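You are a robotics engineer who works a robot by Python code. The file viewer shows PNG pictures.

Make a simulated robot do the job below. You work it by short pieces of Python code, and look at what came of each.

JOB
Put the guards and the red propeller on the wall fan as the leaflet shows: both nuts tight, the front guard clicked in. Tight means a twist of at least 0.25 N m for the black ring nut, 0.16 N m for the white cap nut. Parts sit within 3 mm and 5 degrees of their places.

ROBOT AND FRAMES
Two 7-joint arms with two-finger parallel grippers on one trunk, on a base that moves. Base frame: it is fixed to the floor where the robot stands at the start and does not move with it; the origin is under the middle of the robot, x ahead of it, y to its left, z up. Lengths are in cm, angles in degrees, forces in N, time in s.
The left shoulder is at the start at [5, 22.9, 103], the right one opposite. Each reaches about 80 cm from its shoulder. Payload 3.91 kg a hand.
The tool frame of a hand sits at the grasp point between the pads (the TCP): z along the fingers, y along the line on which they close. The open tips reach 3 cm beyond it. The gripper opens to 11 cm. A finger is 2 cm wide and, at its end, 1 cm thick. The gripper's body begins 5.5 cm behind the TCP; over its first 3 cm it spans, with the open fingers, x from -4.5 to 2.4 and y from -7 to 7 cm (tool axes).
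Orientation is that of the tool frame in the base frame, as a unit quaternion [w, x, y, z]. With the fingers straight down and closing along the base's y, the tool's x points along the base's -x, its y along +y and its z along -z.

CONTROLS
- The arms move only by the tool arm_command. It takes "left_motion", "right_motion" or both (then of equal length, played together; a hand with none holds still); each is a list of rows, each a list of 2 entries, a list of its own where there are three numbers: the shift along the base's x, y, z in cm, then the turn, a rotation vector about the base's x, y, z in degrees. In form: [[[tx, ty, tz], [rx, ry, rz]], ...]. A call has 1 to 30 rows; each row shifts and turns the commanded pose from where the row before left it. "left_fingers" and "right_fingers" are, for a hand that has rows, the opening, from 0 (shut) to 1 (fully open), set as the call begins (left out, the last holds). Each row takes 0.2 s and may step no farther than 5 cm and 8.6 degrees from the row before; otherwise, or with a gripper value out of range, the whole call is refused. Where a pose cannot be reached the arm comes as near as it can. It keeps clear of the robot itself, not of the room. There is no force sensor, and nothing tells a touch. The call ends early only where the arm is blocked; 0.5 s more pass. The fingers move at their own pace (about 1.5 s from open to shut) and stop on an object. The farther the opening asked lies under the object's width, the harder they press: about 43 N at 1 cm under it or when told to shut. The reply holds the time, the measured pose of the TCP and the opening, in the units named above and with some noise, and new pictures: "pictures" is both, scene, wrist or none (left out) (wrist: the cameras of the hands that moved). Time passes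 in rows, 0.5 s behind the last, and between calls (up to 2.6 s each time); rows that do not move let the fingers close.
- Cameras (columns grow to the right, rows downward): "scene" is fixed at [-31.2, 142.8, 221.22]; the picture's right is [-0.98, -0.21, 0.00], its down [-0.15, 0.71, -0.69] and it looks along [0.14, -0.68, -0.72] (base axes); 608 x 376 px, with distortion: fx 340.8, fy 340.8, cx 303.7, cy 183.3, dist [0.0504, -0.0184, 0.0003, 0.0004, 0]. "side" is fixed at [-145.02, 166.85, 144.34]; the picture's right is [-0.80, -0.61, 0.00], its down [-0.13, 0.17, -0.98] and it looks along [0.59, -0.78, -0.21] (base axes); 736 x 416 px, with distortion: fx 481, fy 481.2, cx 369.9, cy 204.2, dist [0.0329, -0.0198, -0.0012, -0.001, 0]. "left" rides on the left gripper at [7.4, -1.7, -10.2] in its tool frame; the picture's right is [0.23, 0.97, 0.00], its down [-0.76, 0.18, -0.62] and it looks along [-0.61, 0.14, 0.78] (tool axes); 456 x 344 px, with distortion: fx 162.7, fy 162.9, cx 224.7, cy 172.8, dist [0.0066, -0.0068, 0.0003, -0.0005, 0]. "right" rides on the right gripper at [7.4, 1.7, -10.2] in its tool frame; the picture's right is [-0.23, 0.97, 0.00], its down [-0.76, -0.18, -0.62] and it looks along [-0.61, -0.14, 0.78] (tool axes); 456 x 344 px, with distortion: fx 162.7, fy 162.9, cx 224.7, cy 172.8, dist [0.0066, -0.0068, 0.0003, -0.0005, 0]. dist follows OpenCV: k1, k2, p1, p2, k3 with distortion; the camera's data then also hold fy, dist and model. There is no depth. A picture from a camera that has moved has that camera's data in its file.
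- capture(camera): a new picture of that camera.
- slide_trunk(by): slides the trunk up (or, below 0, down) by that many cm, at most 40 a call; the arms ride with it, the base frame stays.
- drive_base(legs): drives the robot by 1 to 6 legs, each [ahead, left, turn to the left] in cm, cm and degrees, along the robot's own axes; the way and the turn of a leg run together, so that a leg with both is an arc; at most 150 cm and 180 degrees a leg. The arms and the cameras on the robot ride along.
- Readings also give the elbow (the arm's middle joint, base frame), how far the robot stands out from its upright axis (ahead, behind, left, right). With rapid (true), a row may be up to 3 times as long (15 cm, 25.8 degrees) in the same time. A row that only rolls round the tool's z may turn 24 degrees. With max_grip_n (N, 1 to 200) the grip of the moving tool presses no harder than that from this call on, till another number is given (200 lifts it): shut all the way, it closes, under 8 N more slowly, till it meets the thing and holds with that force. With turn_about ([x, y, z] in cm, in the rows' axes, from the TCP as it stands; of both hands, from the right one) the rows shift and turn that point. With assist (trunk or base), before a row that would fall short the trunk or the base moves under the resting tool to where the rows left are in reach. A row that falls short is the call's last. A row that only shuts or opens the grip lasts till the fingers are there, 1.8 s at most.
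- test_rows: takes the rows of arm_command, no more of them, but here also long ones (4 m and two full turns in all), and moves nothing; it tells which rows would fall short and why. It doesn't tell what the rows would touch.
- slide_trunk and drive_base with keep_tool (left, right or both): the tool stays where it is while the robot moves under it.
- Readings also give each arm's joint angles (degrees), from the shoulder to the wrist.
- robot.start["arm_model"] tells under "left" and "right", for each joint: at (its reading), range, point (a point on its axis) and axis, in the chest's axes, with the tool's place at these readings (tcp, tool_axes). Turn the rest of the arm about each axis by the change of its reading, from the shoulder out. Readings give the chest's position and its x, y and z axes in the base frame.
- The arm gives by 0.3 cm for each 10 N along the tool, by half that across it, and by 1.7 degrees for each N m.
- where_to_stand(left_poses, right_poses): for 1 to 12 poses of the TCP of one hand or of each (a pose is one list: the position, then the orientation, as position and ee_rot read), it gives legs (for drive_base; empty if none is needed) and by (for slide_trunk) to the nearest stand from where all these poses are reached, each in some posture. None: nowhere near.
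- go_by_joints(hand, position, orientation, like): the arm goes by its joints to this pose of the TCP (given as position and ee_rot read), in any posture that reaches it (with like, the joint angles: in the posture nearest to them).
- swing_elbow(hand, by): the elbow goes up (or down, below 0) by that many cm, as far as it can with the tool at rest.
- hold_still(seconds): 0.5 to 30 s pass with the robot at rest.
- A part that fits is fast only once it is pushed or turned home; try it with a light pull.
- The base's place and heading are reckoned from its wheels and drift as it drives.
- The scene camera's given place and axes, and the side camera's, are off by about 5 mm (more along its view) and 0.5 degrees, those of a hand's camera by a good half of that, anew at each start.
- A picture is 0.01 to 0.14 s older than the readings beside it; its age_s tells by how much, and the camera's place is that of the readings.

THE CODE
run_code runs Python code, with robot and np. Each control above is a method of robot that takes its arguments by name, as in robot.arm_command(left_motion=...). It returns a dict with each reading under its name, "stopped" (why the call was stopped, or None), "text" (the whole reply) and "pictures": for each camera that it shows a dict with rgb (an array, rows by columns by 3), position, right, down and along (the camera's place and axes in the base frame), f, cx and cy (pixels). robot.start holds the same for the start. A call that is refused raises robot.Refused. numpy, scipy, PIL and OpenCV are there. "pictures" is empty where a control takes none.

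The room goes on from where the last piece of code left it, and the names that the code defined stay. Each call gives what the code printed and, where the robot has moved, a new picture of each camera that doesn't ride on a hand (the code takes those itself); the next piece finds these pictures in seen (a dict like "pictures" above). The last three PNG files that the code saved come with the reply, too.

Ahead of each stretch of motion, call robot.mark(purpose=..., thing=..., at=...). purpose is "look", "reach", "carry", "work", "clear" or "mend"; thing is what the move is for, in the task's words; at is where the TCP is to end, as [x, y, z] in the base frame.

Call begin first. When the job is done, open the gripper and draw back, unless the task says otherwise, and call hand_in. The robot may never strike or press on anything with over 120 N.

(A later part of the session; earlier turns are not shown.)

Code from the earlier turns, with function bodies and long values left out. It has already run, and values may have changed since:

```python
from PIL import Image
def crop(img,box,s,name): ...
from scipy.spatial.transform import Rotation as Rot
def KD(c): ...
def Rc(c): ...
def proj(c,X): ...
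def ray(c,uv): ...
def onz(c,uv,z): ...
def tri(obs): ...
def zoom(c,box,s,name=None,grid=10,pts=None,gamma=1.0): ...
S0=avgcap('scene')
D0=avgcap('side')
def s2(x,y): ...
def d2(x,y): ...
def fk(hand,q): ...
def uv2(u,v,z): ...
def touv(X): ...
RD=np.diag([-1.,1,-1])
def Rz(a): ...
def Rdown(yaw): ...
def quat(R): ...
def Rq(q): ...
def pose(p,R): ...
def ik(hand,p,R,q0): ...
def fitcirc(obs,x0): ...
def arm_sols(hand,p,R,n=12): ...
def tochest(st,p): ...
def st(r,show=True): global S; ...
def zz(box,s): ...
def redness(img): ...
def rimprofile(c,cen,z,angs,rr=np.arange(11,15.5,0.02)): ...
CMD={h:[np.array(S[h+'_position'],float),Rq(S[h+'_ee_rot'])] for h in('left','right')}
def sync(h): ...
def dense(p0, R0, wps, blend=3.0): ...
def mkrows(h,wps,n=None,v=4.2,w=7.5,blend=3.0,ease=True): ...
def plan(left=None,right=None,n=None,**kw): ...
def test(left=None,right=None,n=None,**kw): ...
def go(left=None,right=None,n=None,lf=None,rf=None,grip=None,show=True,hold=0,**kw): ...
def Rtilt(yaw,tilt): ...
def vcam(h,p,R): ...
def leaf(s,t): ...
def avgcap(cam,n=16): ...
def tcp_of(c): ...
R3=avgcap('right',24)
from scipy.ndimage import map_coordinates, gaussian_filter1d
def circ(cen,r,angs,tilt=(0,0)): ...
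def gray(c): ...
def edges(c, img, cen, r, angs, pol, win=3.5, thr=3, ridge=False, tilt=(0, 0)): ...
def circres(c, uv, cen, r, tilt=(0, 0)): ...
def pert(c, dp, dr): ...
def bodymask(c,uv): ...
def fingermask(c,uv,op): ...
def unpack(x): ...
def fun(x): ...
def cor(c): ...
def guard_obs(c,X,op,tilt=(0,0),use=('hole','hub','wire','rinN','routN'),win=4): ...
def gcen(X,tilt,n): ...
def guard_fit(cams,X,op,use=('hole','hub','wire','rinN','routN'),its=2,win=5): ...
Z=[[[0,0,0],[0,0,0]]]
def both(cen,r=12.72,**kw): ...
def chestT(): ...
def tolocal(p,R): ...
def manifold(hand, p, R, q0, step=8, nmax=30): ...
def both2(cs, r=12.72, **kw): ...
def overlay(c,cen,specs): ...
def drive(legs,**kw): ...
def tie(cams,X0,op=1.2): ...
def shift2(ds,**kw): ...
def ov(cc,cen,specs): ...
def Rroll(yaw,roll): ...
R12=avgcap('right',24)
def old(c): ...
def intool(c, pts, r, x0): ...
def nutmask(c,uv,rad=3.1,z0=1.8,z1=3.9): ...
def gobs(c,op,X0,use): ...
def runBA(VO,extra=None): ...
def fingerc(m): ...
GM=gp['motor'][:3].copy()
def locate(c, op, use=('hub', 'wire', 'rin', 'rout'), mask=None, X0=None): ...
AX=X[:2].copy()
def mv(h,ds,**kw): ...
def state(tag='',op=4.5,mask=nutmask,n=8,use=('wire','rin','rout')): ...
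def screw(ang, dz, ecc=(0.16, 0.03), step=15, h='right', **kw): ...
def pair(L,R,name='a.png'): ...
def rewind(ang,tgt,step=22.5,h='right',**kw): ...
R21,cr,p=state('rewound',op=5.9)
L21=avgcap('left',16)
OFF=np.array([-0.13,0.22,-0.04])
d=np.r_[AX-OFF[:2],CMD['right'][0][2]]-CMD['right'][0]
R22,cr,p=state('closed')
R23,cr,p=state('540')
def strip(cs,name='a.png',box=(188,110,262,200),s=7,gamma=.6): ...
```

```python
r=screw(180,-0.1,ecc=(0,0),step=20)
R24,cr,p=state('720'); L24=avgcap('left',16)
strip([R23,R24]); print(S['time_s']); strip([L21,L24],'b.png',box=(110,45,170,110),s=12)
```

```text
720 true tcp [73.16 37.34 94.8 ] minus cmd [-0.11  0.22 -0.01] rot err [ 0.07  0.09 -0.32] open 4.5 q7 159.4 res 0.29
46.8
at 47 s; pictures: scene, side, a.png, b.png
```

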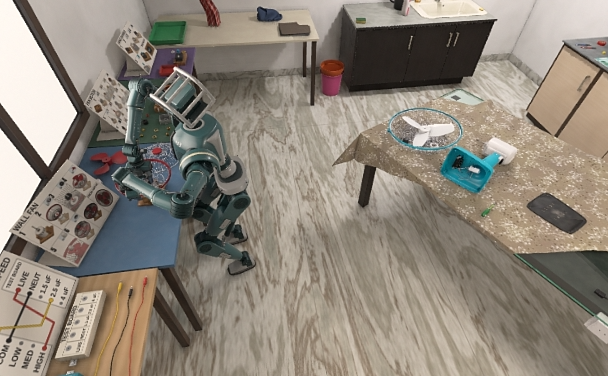

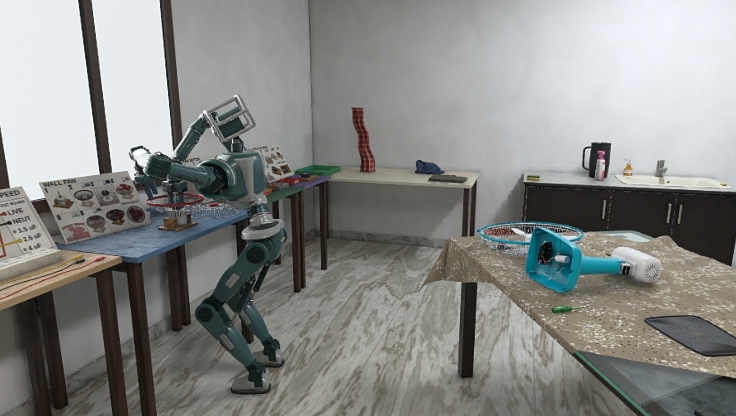

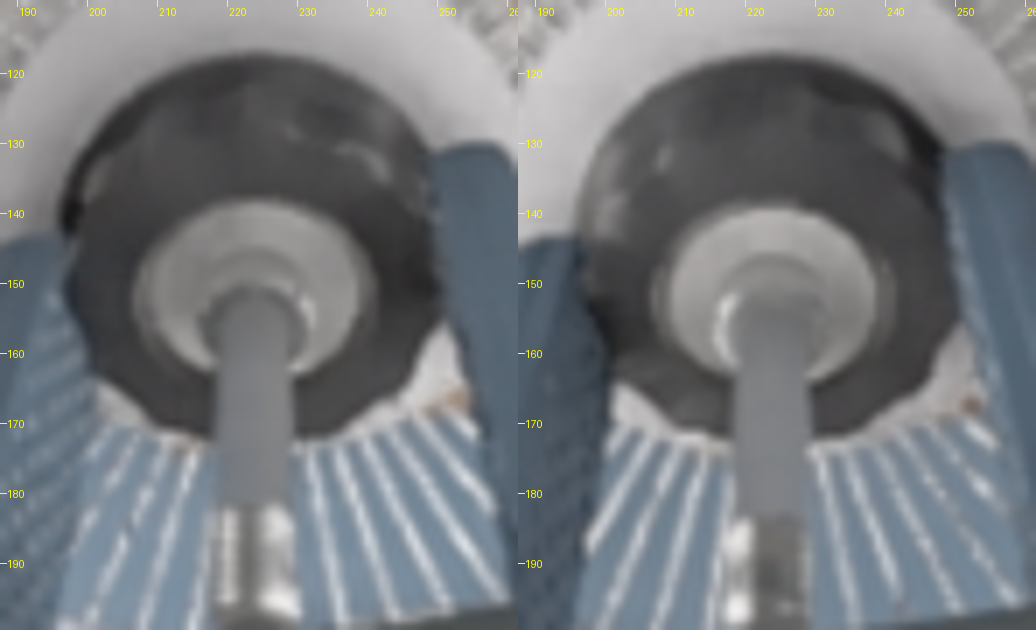

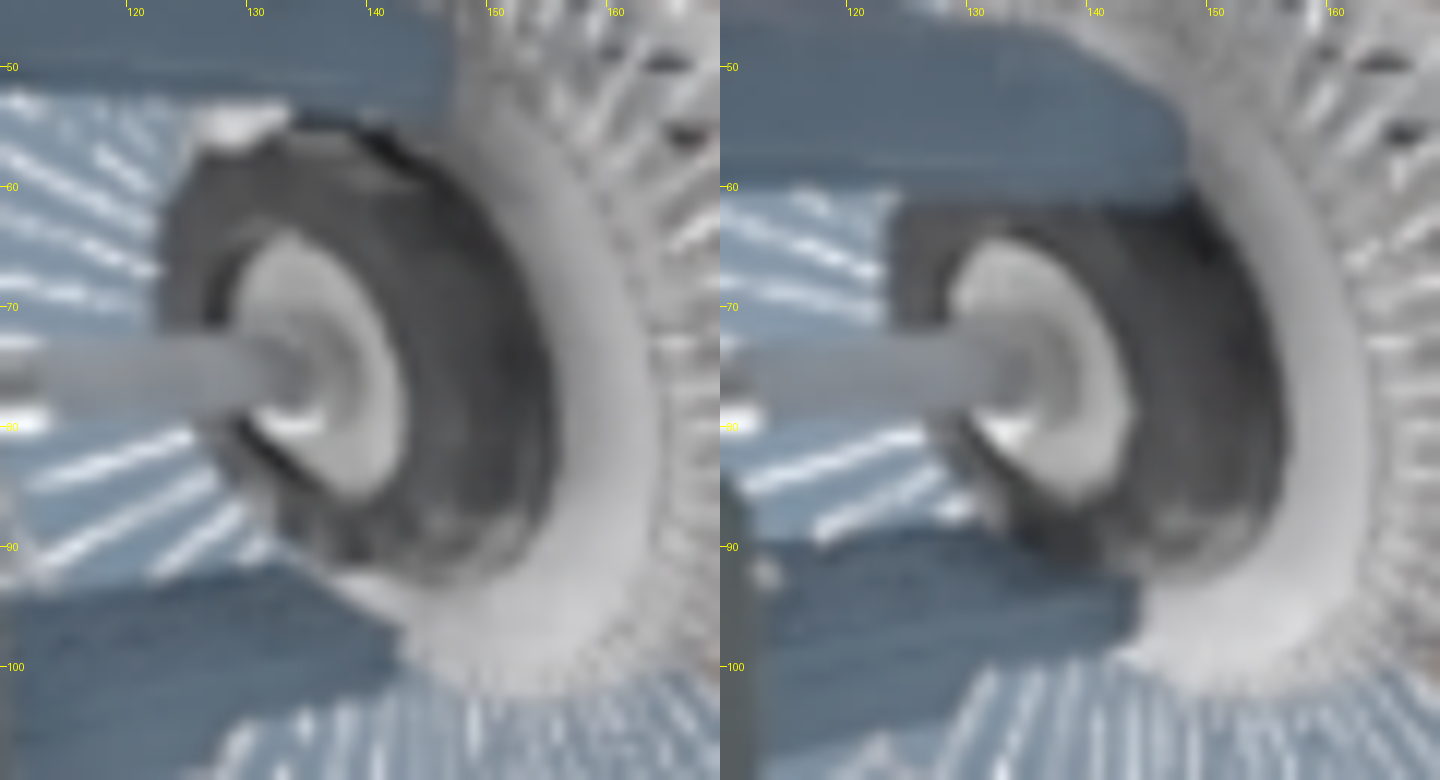

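```python
def regrip(ang=360,op=0.54,grip=14):
    st(robot.arm_command(right_motion=Z,right_fingers=op),False)
    rewind(ang,np.r_[AX-OFF[:2],CMD['right'][0][2]])
    st(robot.arm_command(right_motion=Z,right_fingers=0,max_grip_n=grip),False)
regrip()
R25,cr,p=state('closed')
r=screw(180,-0.14,ecc=(0,0),step=20)
R26,cr,p=state('900'); L26=avgcap('left',16)
strip([R25,R26]); print(S['time_s']); strip([L24,L26],'b.png',box=(110,45,170,110),s=12)
```

```text
closed true tcp [73.18 37.27 94.71] minus cmd [-0.1   0.14 -0.1 ] rot err [ 0.04 -0.02 -0.03] open 5.0 q7 -162.5 res 0.29
900 true tcp [73.11 37.42 94.69] minus cmd [-0.16  0.3   0.02] rot err [ 0.11 -0.05 -0.28] open 4.58 q7 11.5 res 0.21
54.6
at 55 s; pictures: scene, side, a.png, b.png
```

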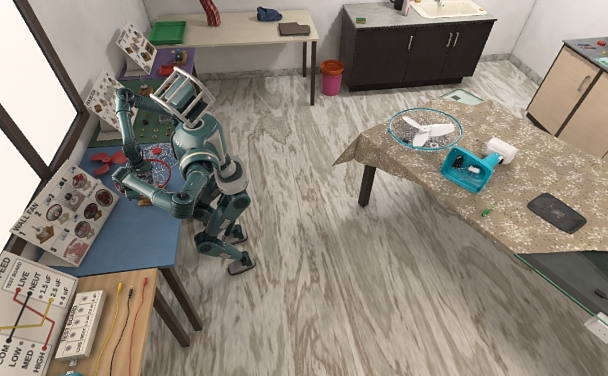

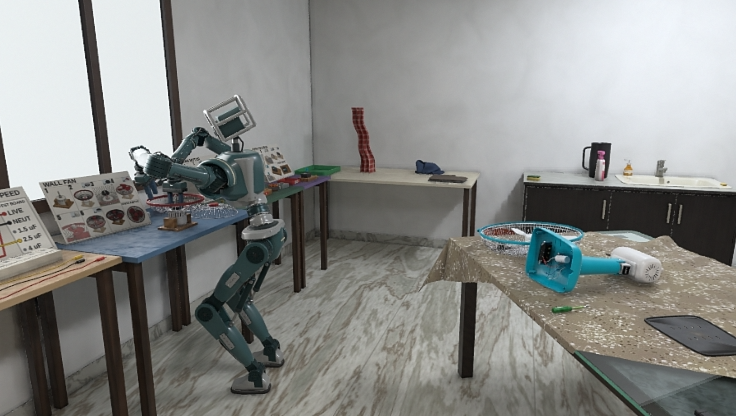

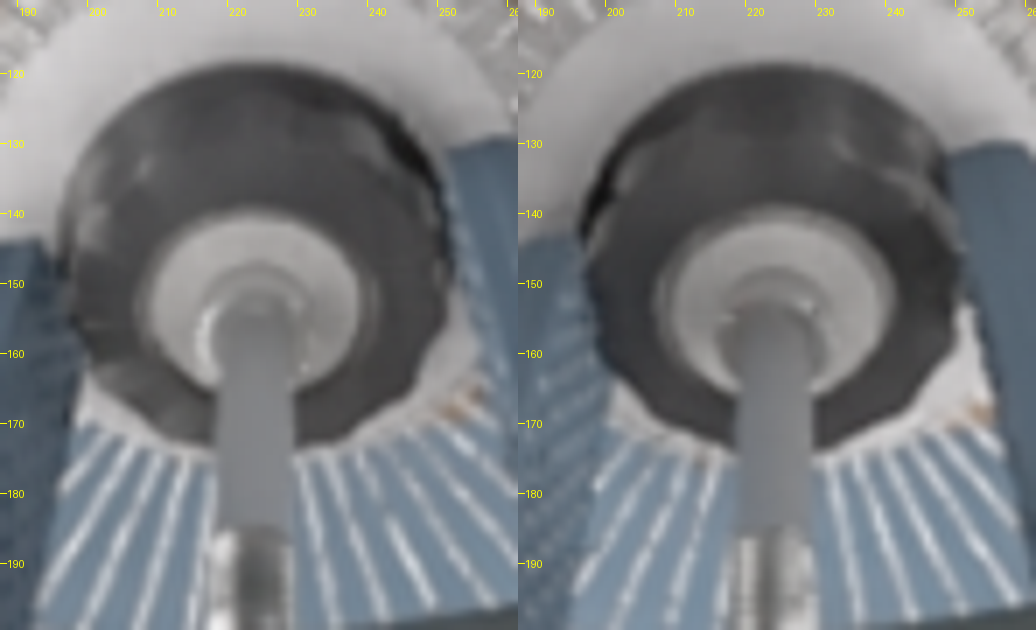

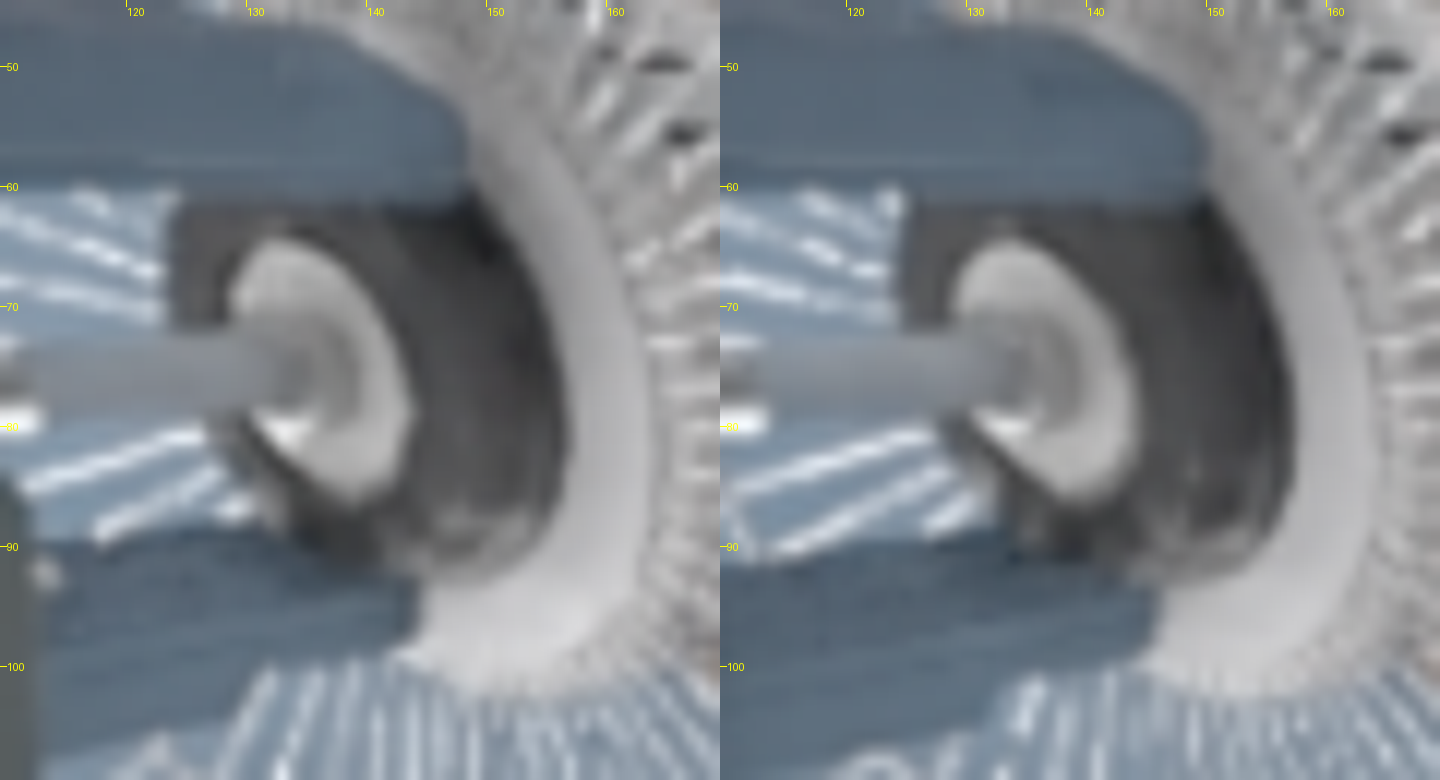

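```python
r=screw(75,-0.04,ecc=(0,0),step=15)
R27,cr,p=state('975'); L27=avgcap('left',16)
print(Rot.from_matrix(Rq(S['right_ee_rot'])@CMD['right'][1].T).as_rotvec(degrees=True).round(2))
strip([R26,R27]); print(S['time_s']); strip([L26,L27],'b.png',box=(90,10,215,135),s=6)
```

```text
975 true tcp [73.22 37.42 94.63] minus cmd [-0.05  0.3  -0.  ] rot err [ 0.09 -0.17 -0.33] open 4.58 q7 79.8 res 0.23
[ 0.14 -0.07 -0.09]
55.9
at 56 s; pictures: scene, side, a.png, b.png
```

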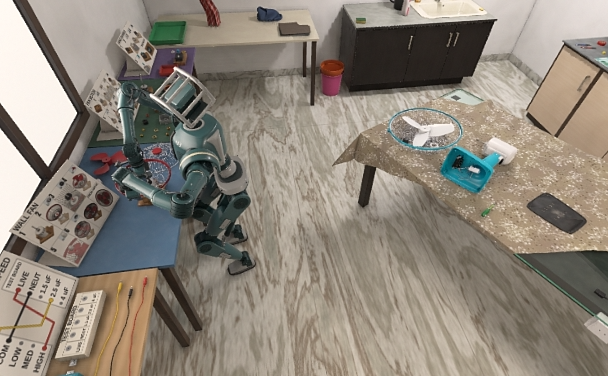

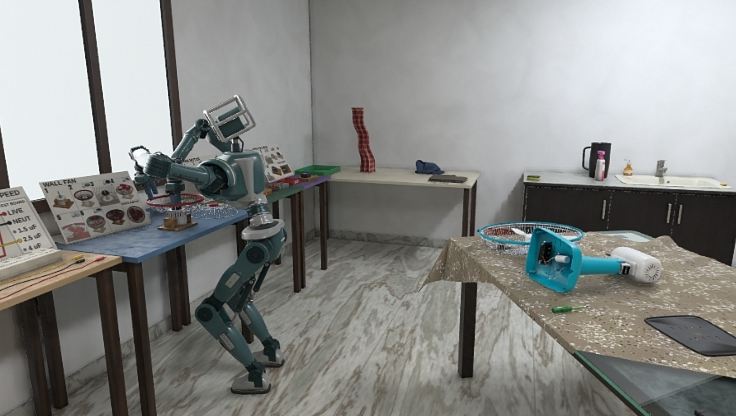

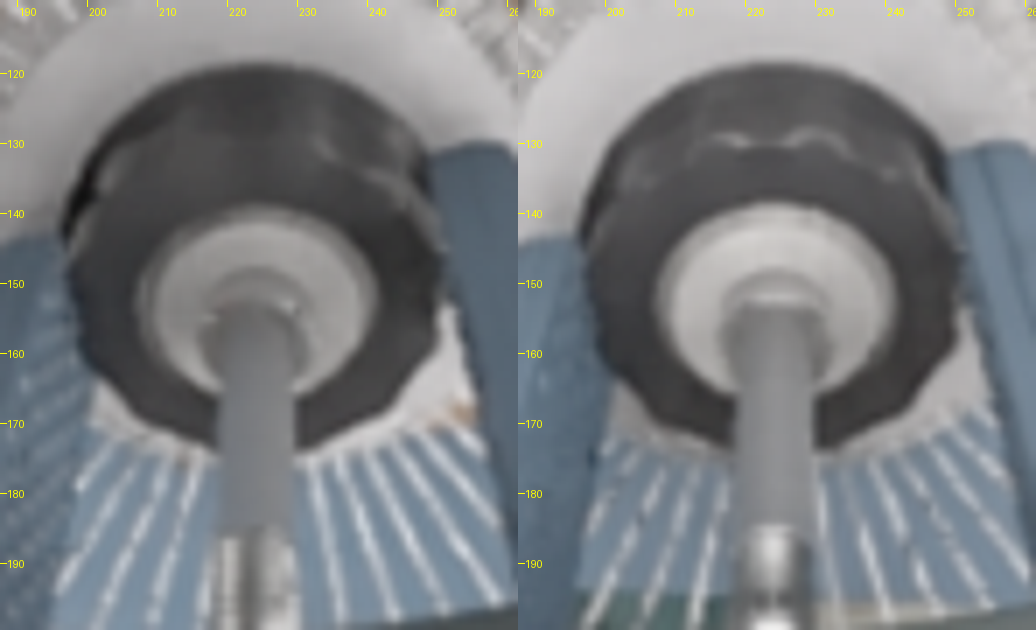

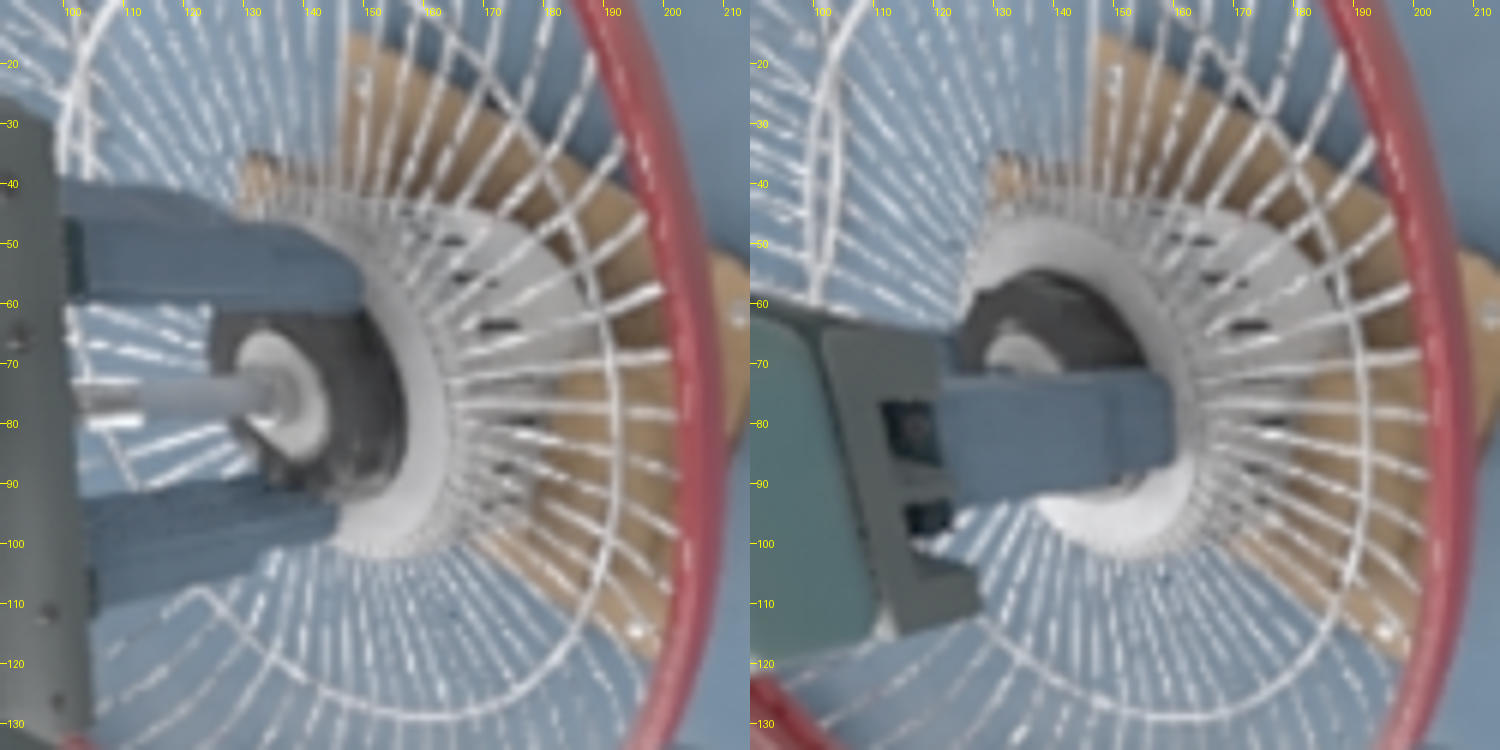

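```python
r=screw(105,-0.06,ecc=(0,0),step=15)
R28,cr,p=state('1080'); L28=avgcap('left',16)
print(Rot.from_matrix(Rq(S['right_ee_rot'])@CMD['right'][1].T).as_rotvec(degrees=True).round(2))
strip([R27,R28]); print(S['time_s']); strip([L26,L28],'b.png',box=(90,10,215,135),s=6)
```

```text
1080 true tcp [73.18 37.26 94.56] minus cmd [-0.09  0.13 -0.01] rot err [-0.27 -0.02 -0.5 ] open 4.58 q7 162.0 res 0.18
[-0.07 -0.09 -0.3 ]
57.6
at 58 s; pictures: scene, side, a.png, b.png
```

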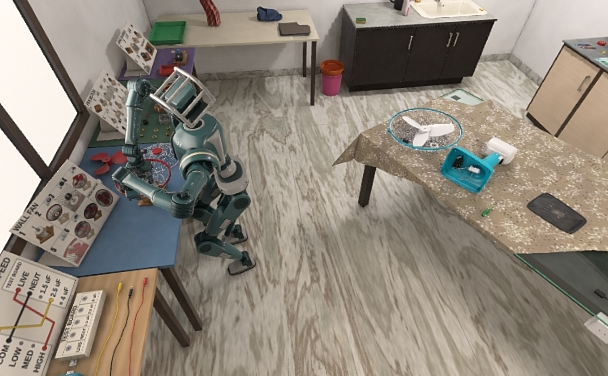

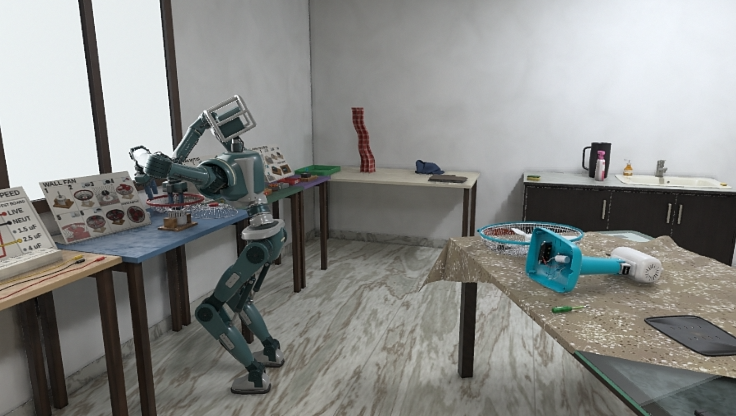

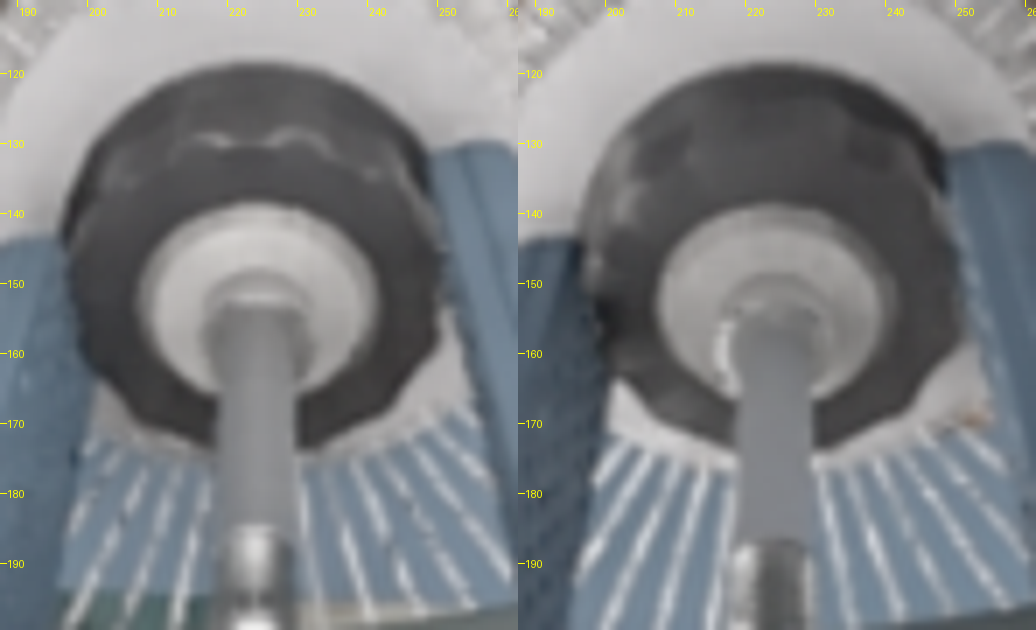

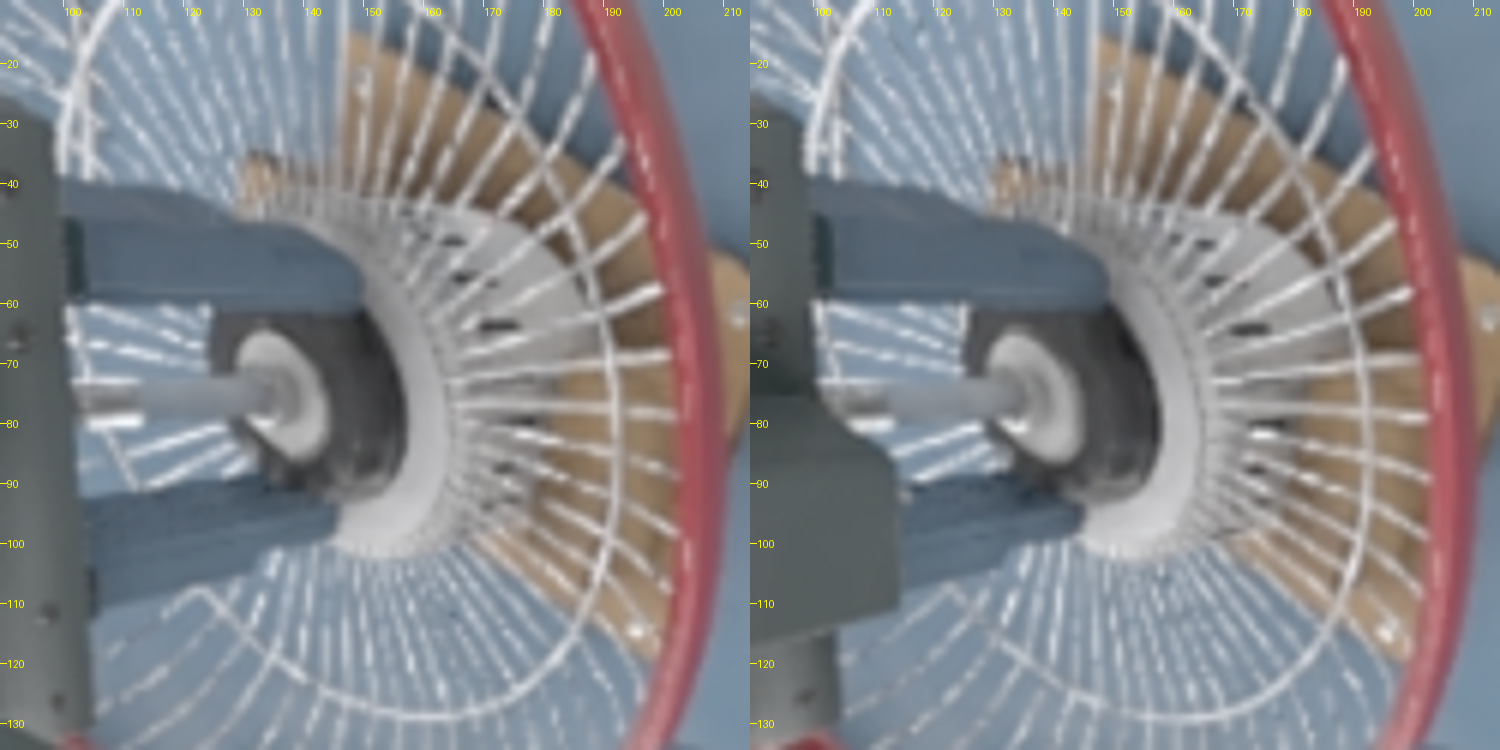

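```python
def regrip(ang=360,op=0.52,grip=14):
    st(robot.arm_command(right_motion=Z,right_fingers=op),False)
    rewind(ang,np.r_[AX-OFF[:2],CMD['right'][0][2]])
    st(robot.arm_command(right_motion=Z*3,right_fingers=0,max_grip_n=grip),False)
def rerr(): return Rot.from_matrix(Rq(S['right_ee_rot'])@CMD['right'][1].T).as_rotvec(degrees=True).round(2)
regrip()
R29,cr,p=state('closed'); print(rerr())
r=screw(60,-0.04,ecc=(0,0),step=12)
R30,cr,p=state('1140'); print(rerr()); L30=avgcap('left',16)
strip([R29,R30]); print(S['time_s']); strip([L28,L30],'b.png',box=(90,10,215,135),s=6)
```

```text
closed true tcp [73.15 37.33 94.56] minus cmd [-0.13  0.2  -0.01] rot err [ 0.05 -0.04  0.12] open 4.63 q7 -162.8 res 0.23
[ 0.03 -0.16  0.2 ]
1140 true tcp [73.12 37.25 94.55] minus cmd [-0.16  0.12  0.02] rot err [0.17 0.13 0.4 ] open 4.63 q7 -104.1 res 0.17
[0.   0.   0.67]
64.7
at 65 s; pictures: scene, side, a.png, b.png
```

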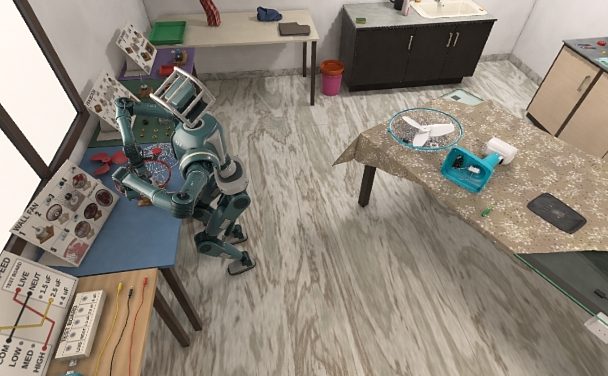

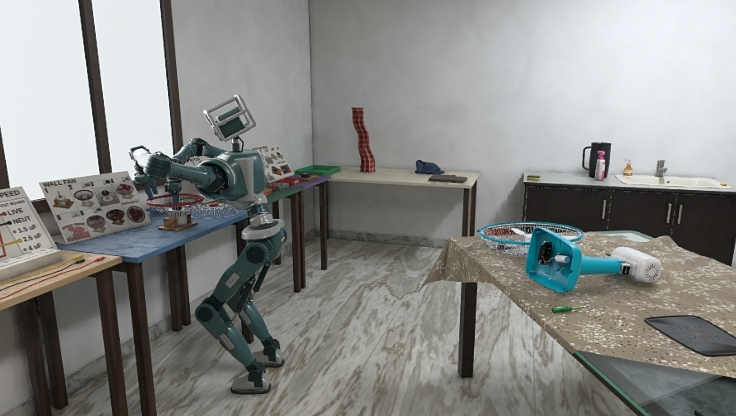

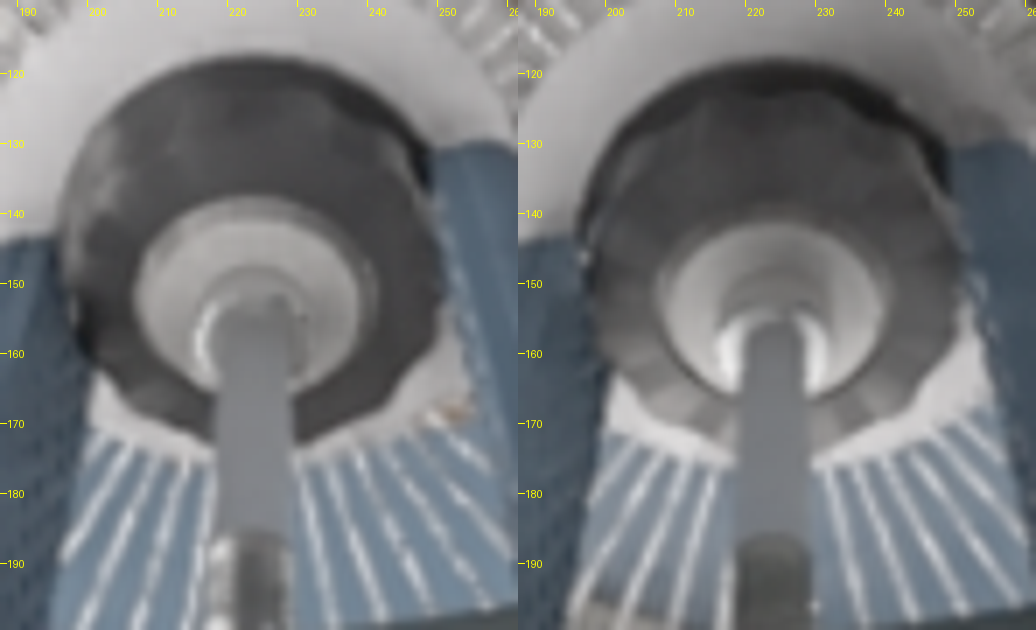

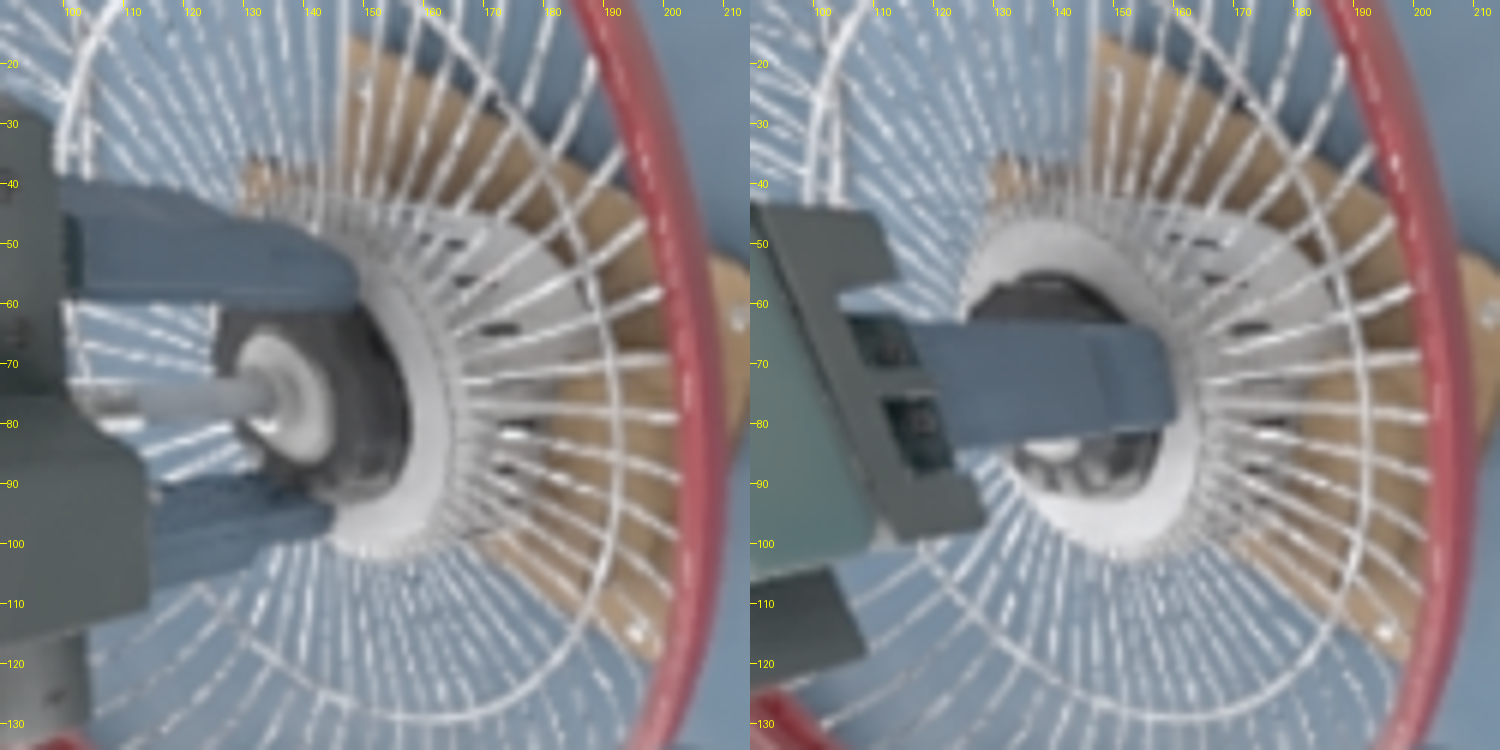

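```python
r=screw(15,0,ecc=(0,0),step=5)
R31,cr,p=state('1155'); print(rerr()); L31=avgcap('left',16)
strip([R30,R31],s=10); print(S['time_s']); strip([L30,L31],'b.png',box=(90,10,215,135),s=6)
```

```text
1155 true tcp [73.15 37.34 94.53] minus cmd [-0.13  0.21 -0.  ] rot err [0.08 0.07 0.65] open 4.55 q7 -89.5 res 0.2
[ 0.03 -0.11  0.75]
65.7
at 66 s; pictures: scene, side, a.png, b.png
```

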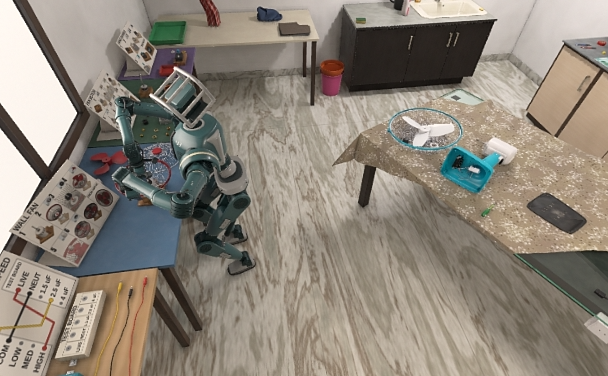

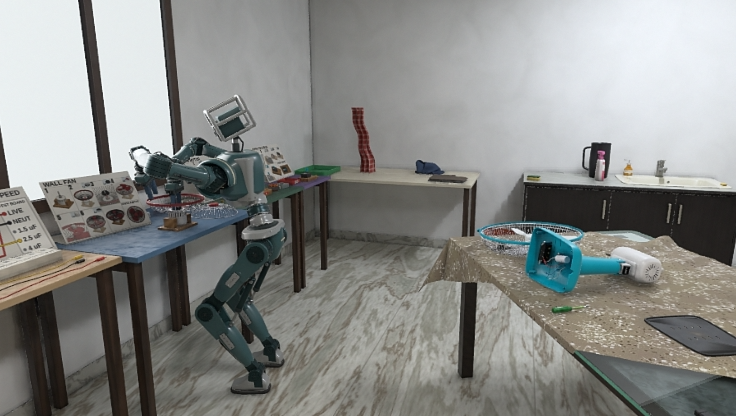

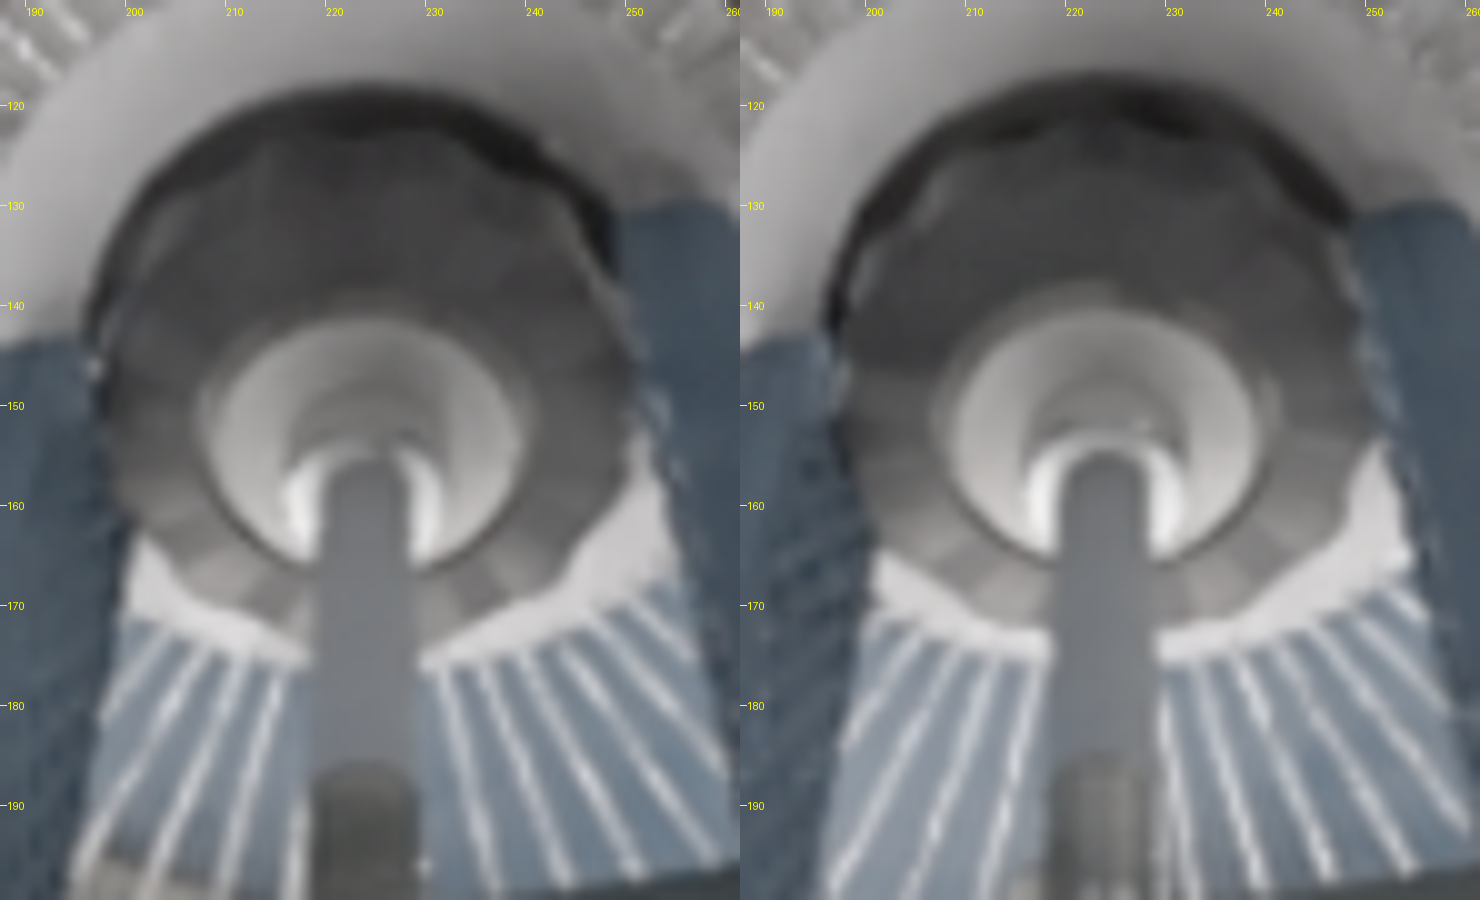

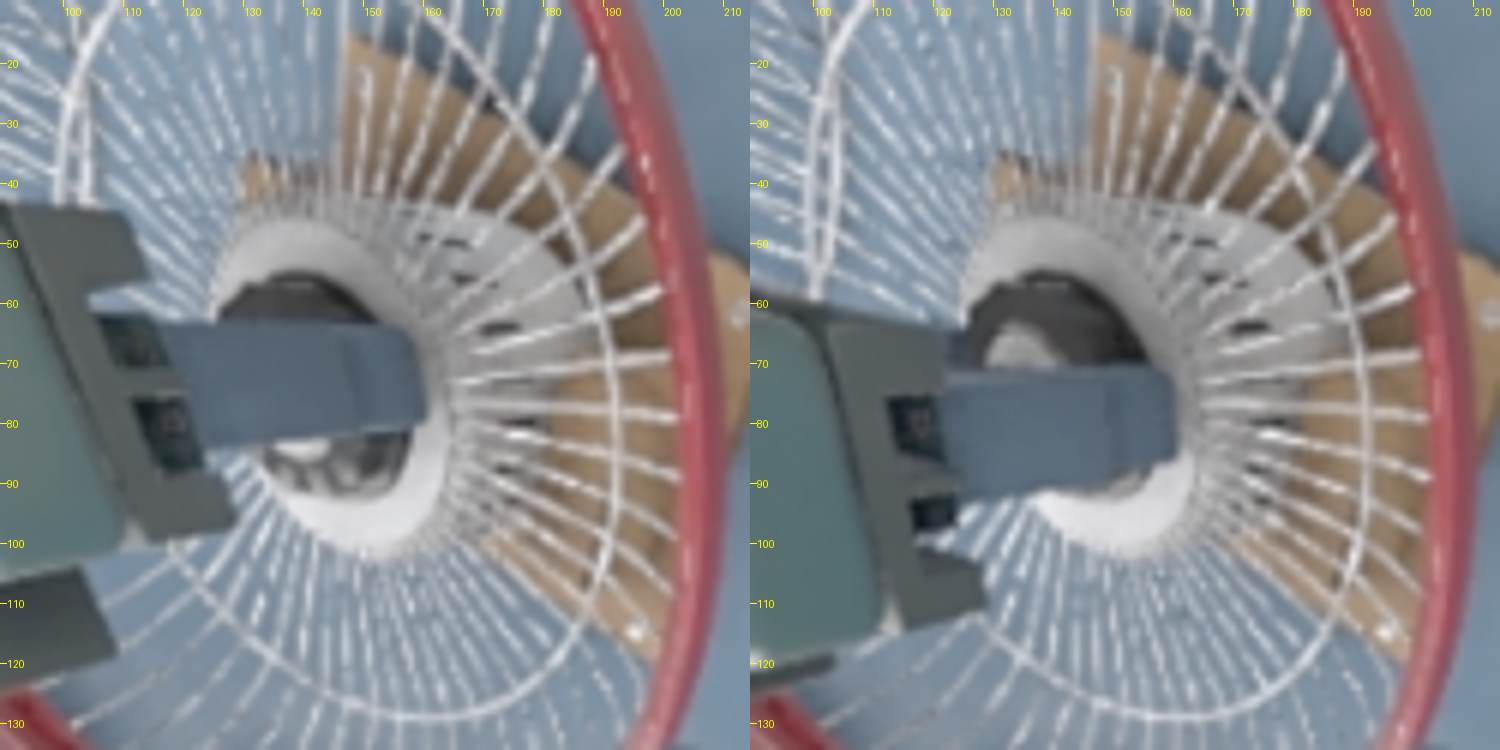

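```python
r=screw(15,0,ecc=(0,0),step=4,right_fingers=0,max_grip_n=19)
R32,cr,p=state('1170',n=24); print(rerr(),S['right_joint angles'])
robot.mark(purpose='clear',thing='black ring nut',at=[float(AX[0]),float(AX[1]),102.5])
st(robot.arm_command(right_motion=Z,right_fingers=0.56),False)
R33,cr,p=state('open',n=24); print(rerr(),S['right_joint angles'])
def wirephase(c,op=6.2,r=7.0,N=None):
    cc=locate(c,op,use=('wire','rin','rout'),mask=nutmask); an=np.arange(0,360,0.1); uv=proj(cc,circ([GM[0],GM[1],GM[2]+0.02],r,an))
    ok=(uv[:,1]>3)&(uv[:,1]<120); v=map_coordinates(c['rgb'][...,0].astype(float),[uv[:,1],uv[:,0]],order=1); v=v-gaussian_filter1d(v,40,mode='wrap')
    w=gaussian_filter1d(ok.astype(float),30,mode='wrap')*ok
    if N is None: N=max(range(40,100),key=lambda n:abs(np.sum(w*v*np.exp(1j*n*np.radians(an)))))
    ph=np.degrees(np.angle(np.sum(w*v*np.exp(1j*N*np.radians(an)))))/N
    p,R=tcp_of(c); yaw=Rot.from_matrix(R@RD.T).as_euler('zyx',degrees=True)[0]
    return N,ph,yaw,(yaw-ph)%(360/N)   # last: hand yaw relative to the wires
print(wirephase(R32)); print(wirephase(R33))
strip([R31,R32,R33])
```

```text
1170 true tcp [73.01 37.29 94.53] minus cmd [-0.26  0.16  0.  ] rot err [ 0.26 -0.01  0.77] open 4.61 q7 -74.7 res 0.18
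[-0.09 -0.13  0.85] [109.7, 10.0, -101.6, 109.0, -73.9, 76.6, -74.7]
open true tcp [73.02 37.34 94.41] minus cmd [-0.26  0.21 -0.12] rot err [0.16 0.01 0.11] open 6.17 q7 -74.0 res 0.2
[0.11 0.02 0.04] [109.6, 9.8, -101.7, 108.9, -74.0, 76.5, -74.0]
(57, np.float64(1.6311280506206023), np.float64(20.767643883962364), np.float64(0.18914741228912924))
(57, np.float64(2.003382678238445), np.float64(20.105254850385336), np.float64(5.4702932247784695))
at 67 s; pictures: scene, side, a.png
```

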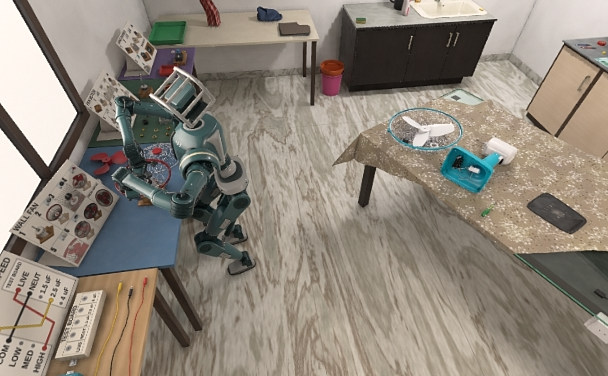

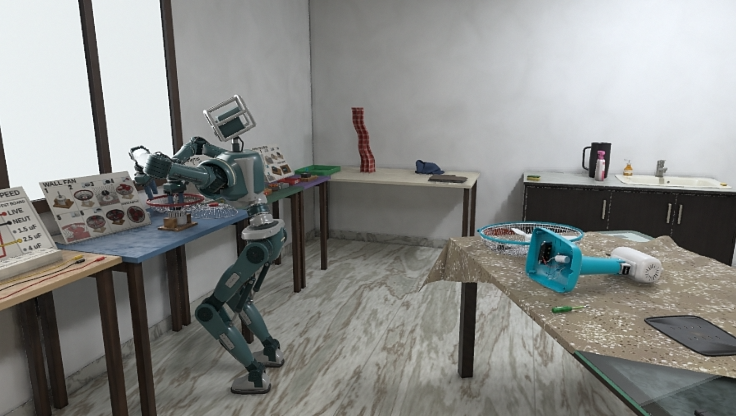

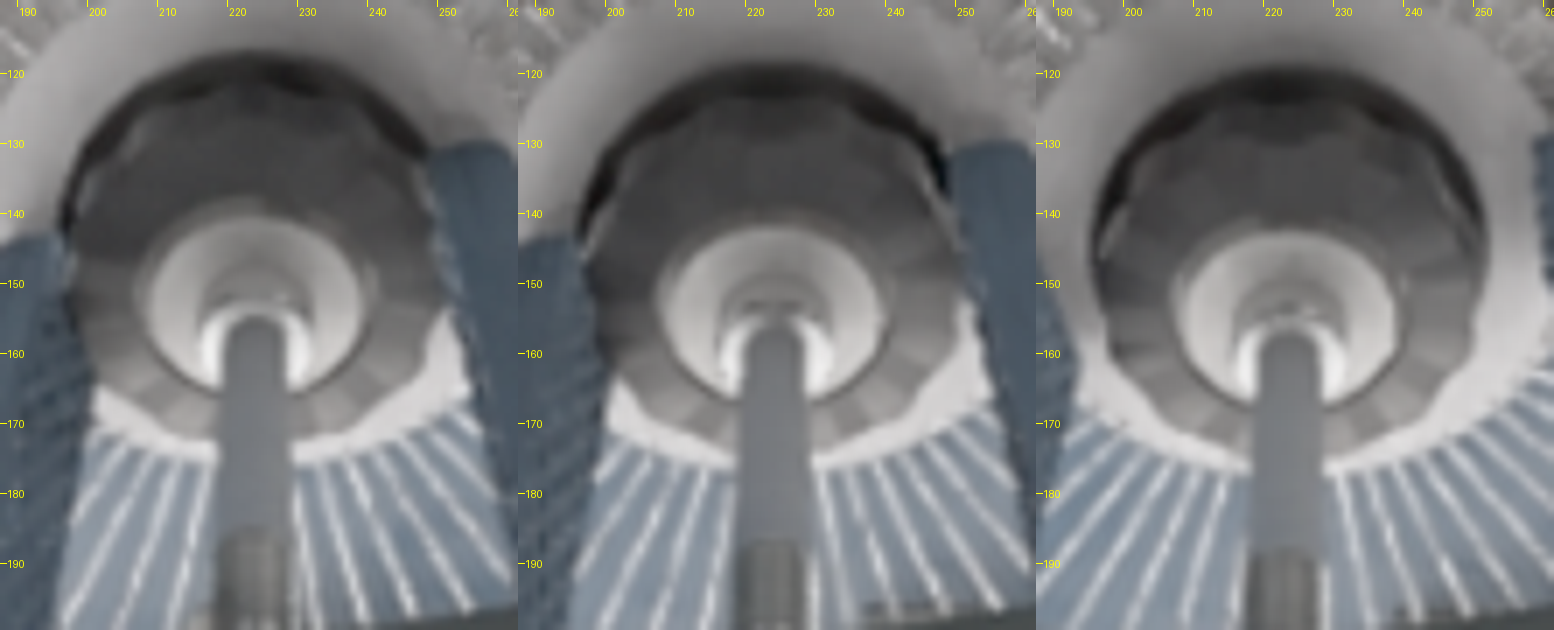

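```python
zoom(R12,(0,60,155,190),9,'a.png',gamma=.7)
zoom(R3,(0,190,100,260),12,'b.png',gamma=.7)
Image.fromarray(np.hstack([np.array(zoom(S0,(85,145,135,180),16)),np.array(zoom(D0,(148,195,198,230),16))])).save('c.png')
```

```text
at 67 s; pictures: a.png, b.png, c.png
```

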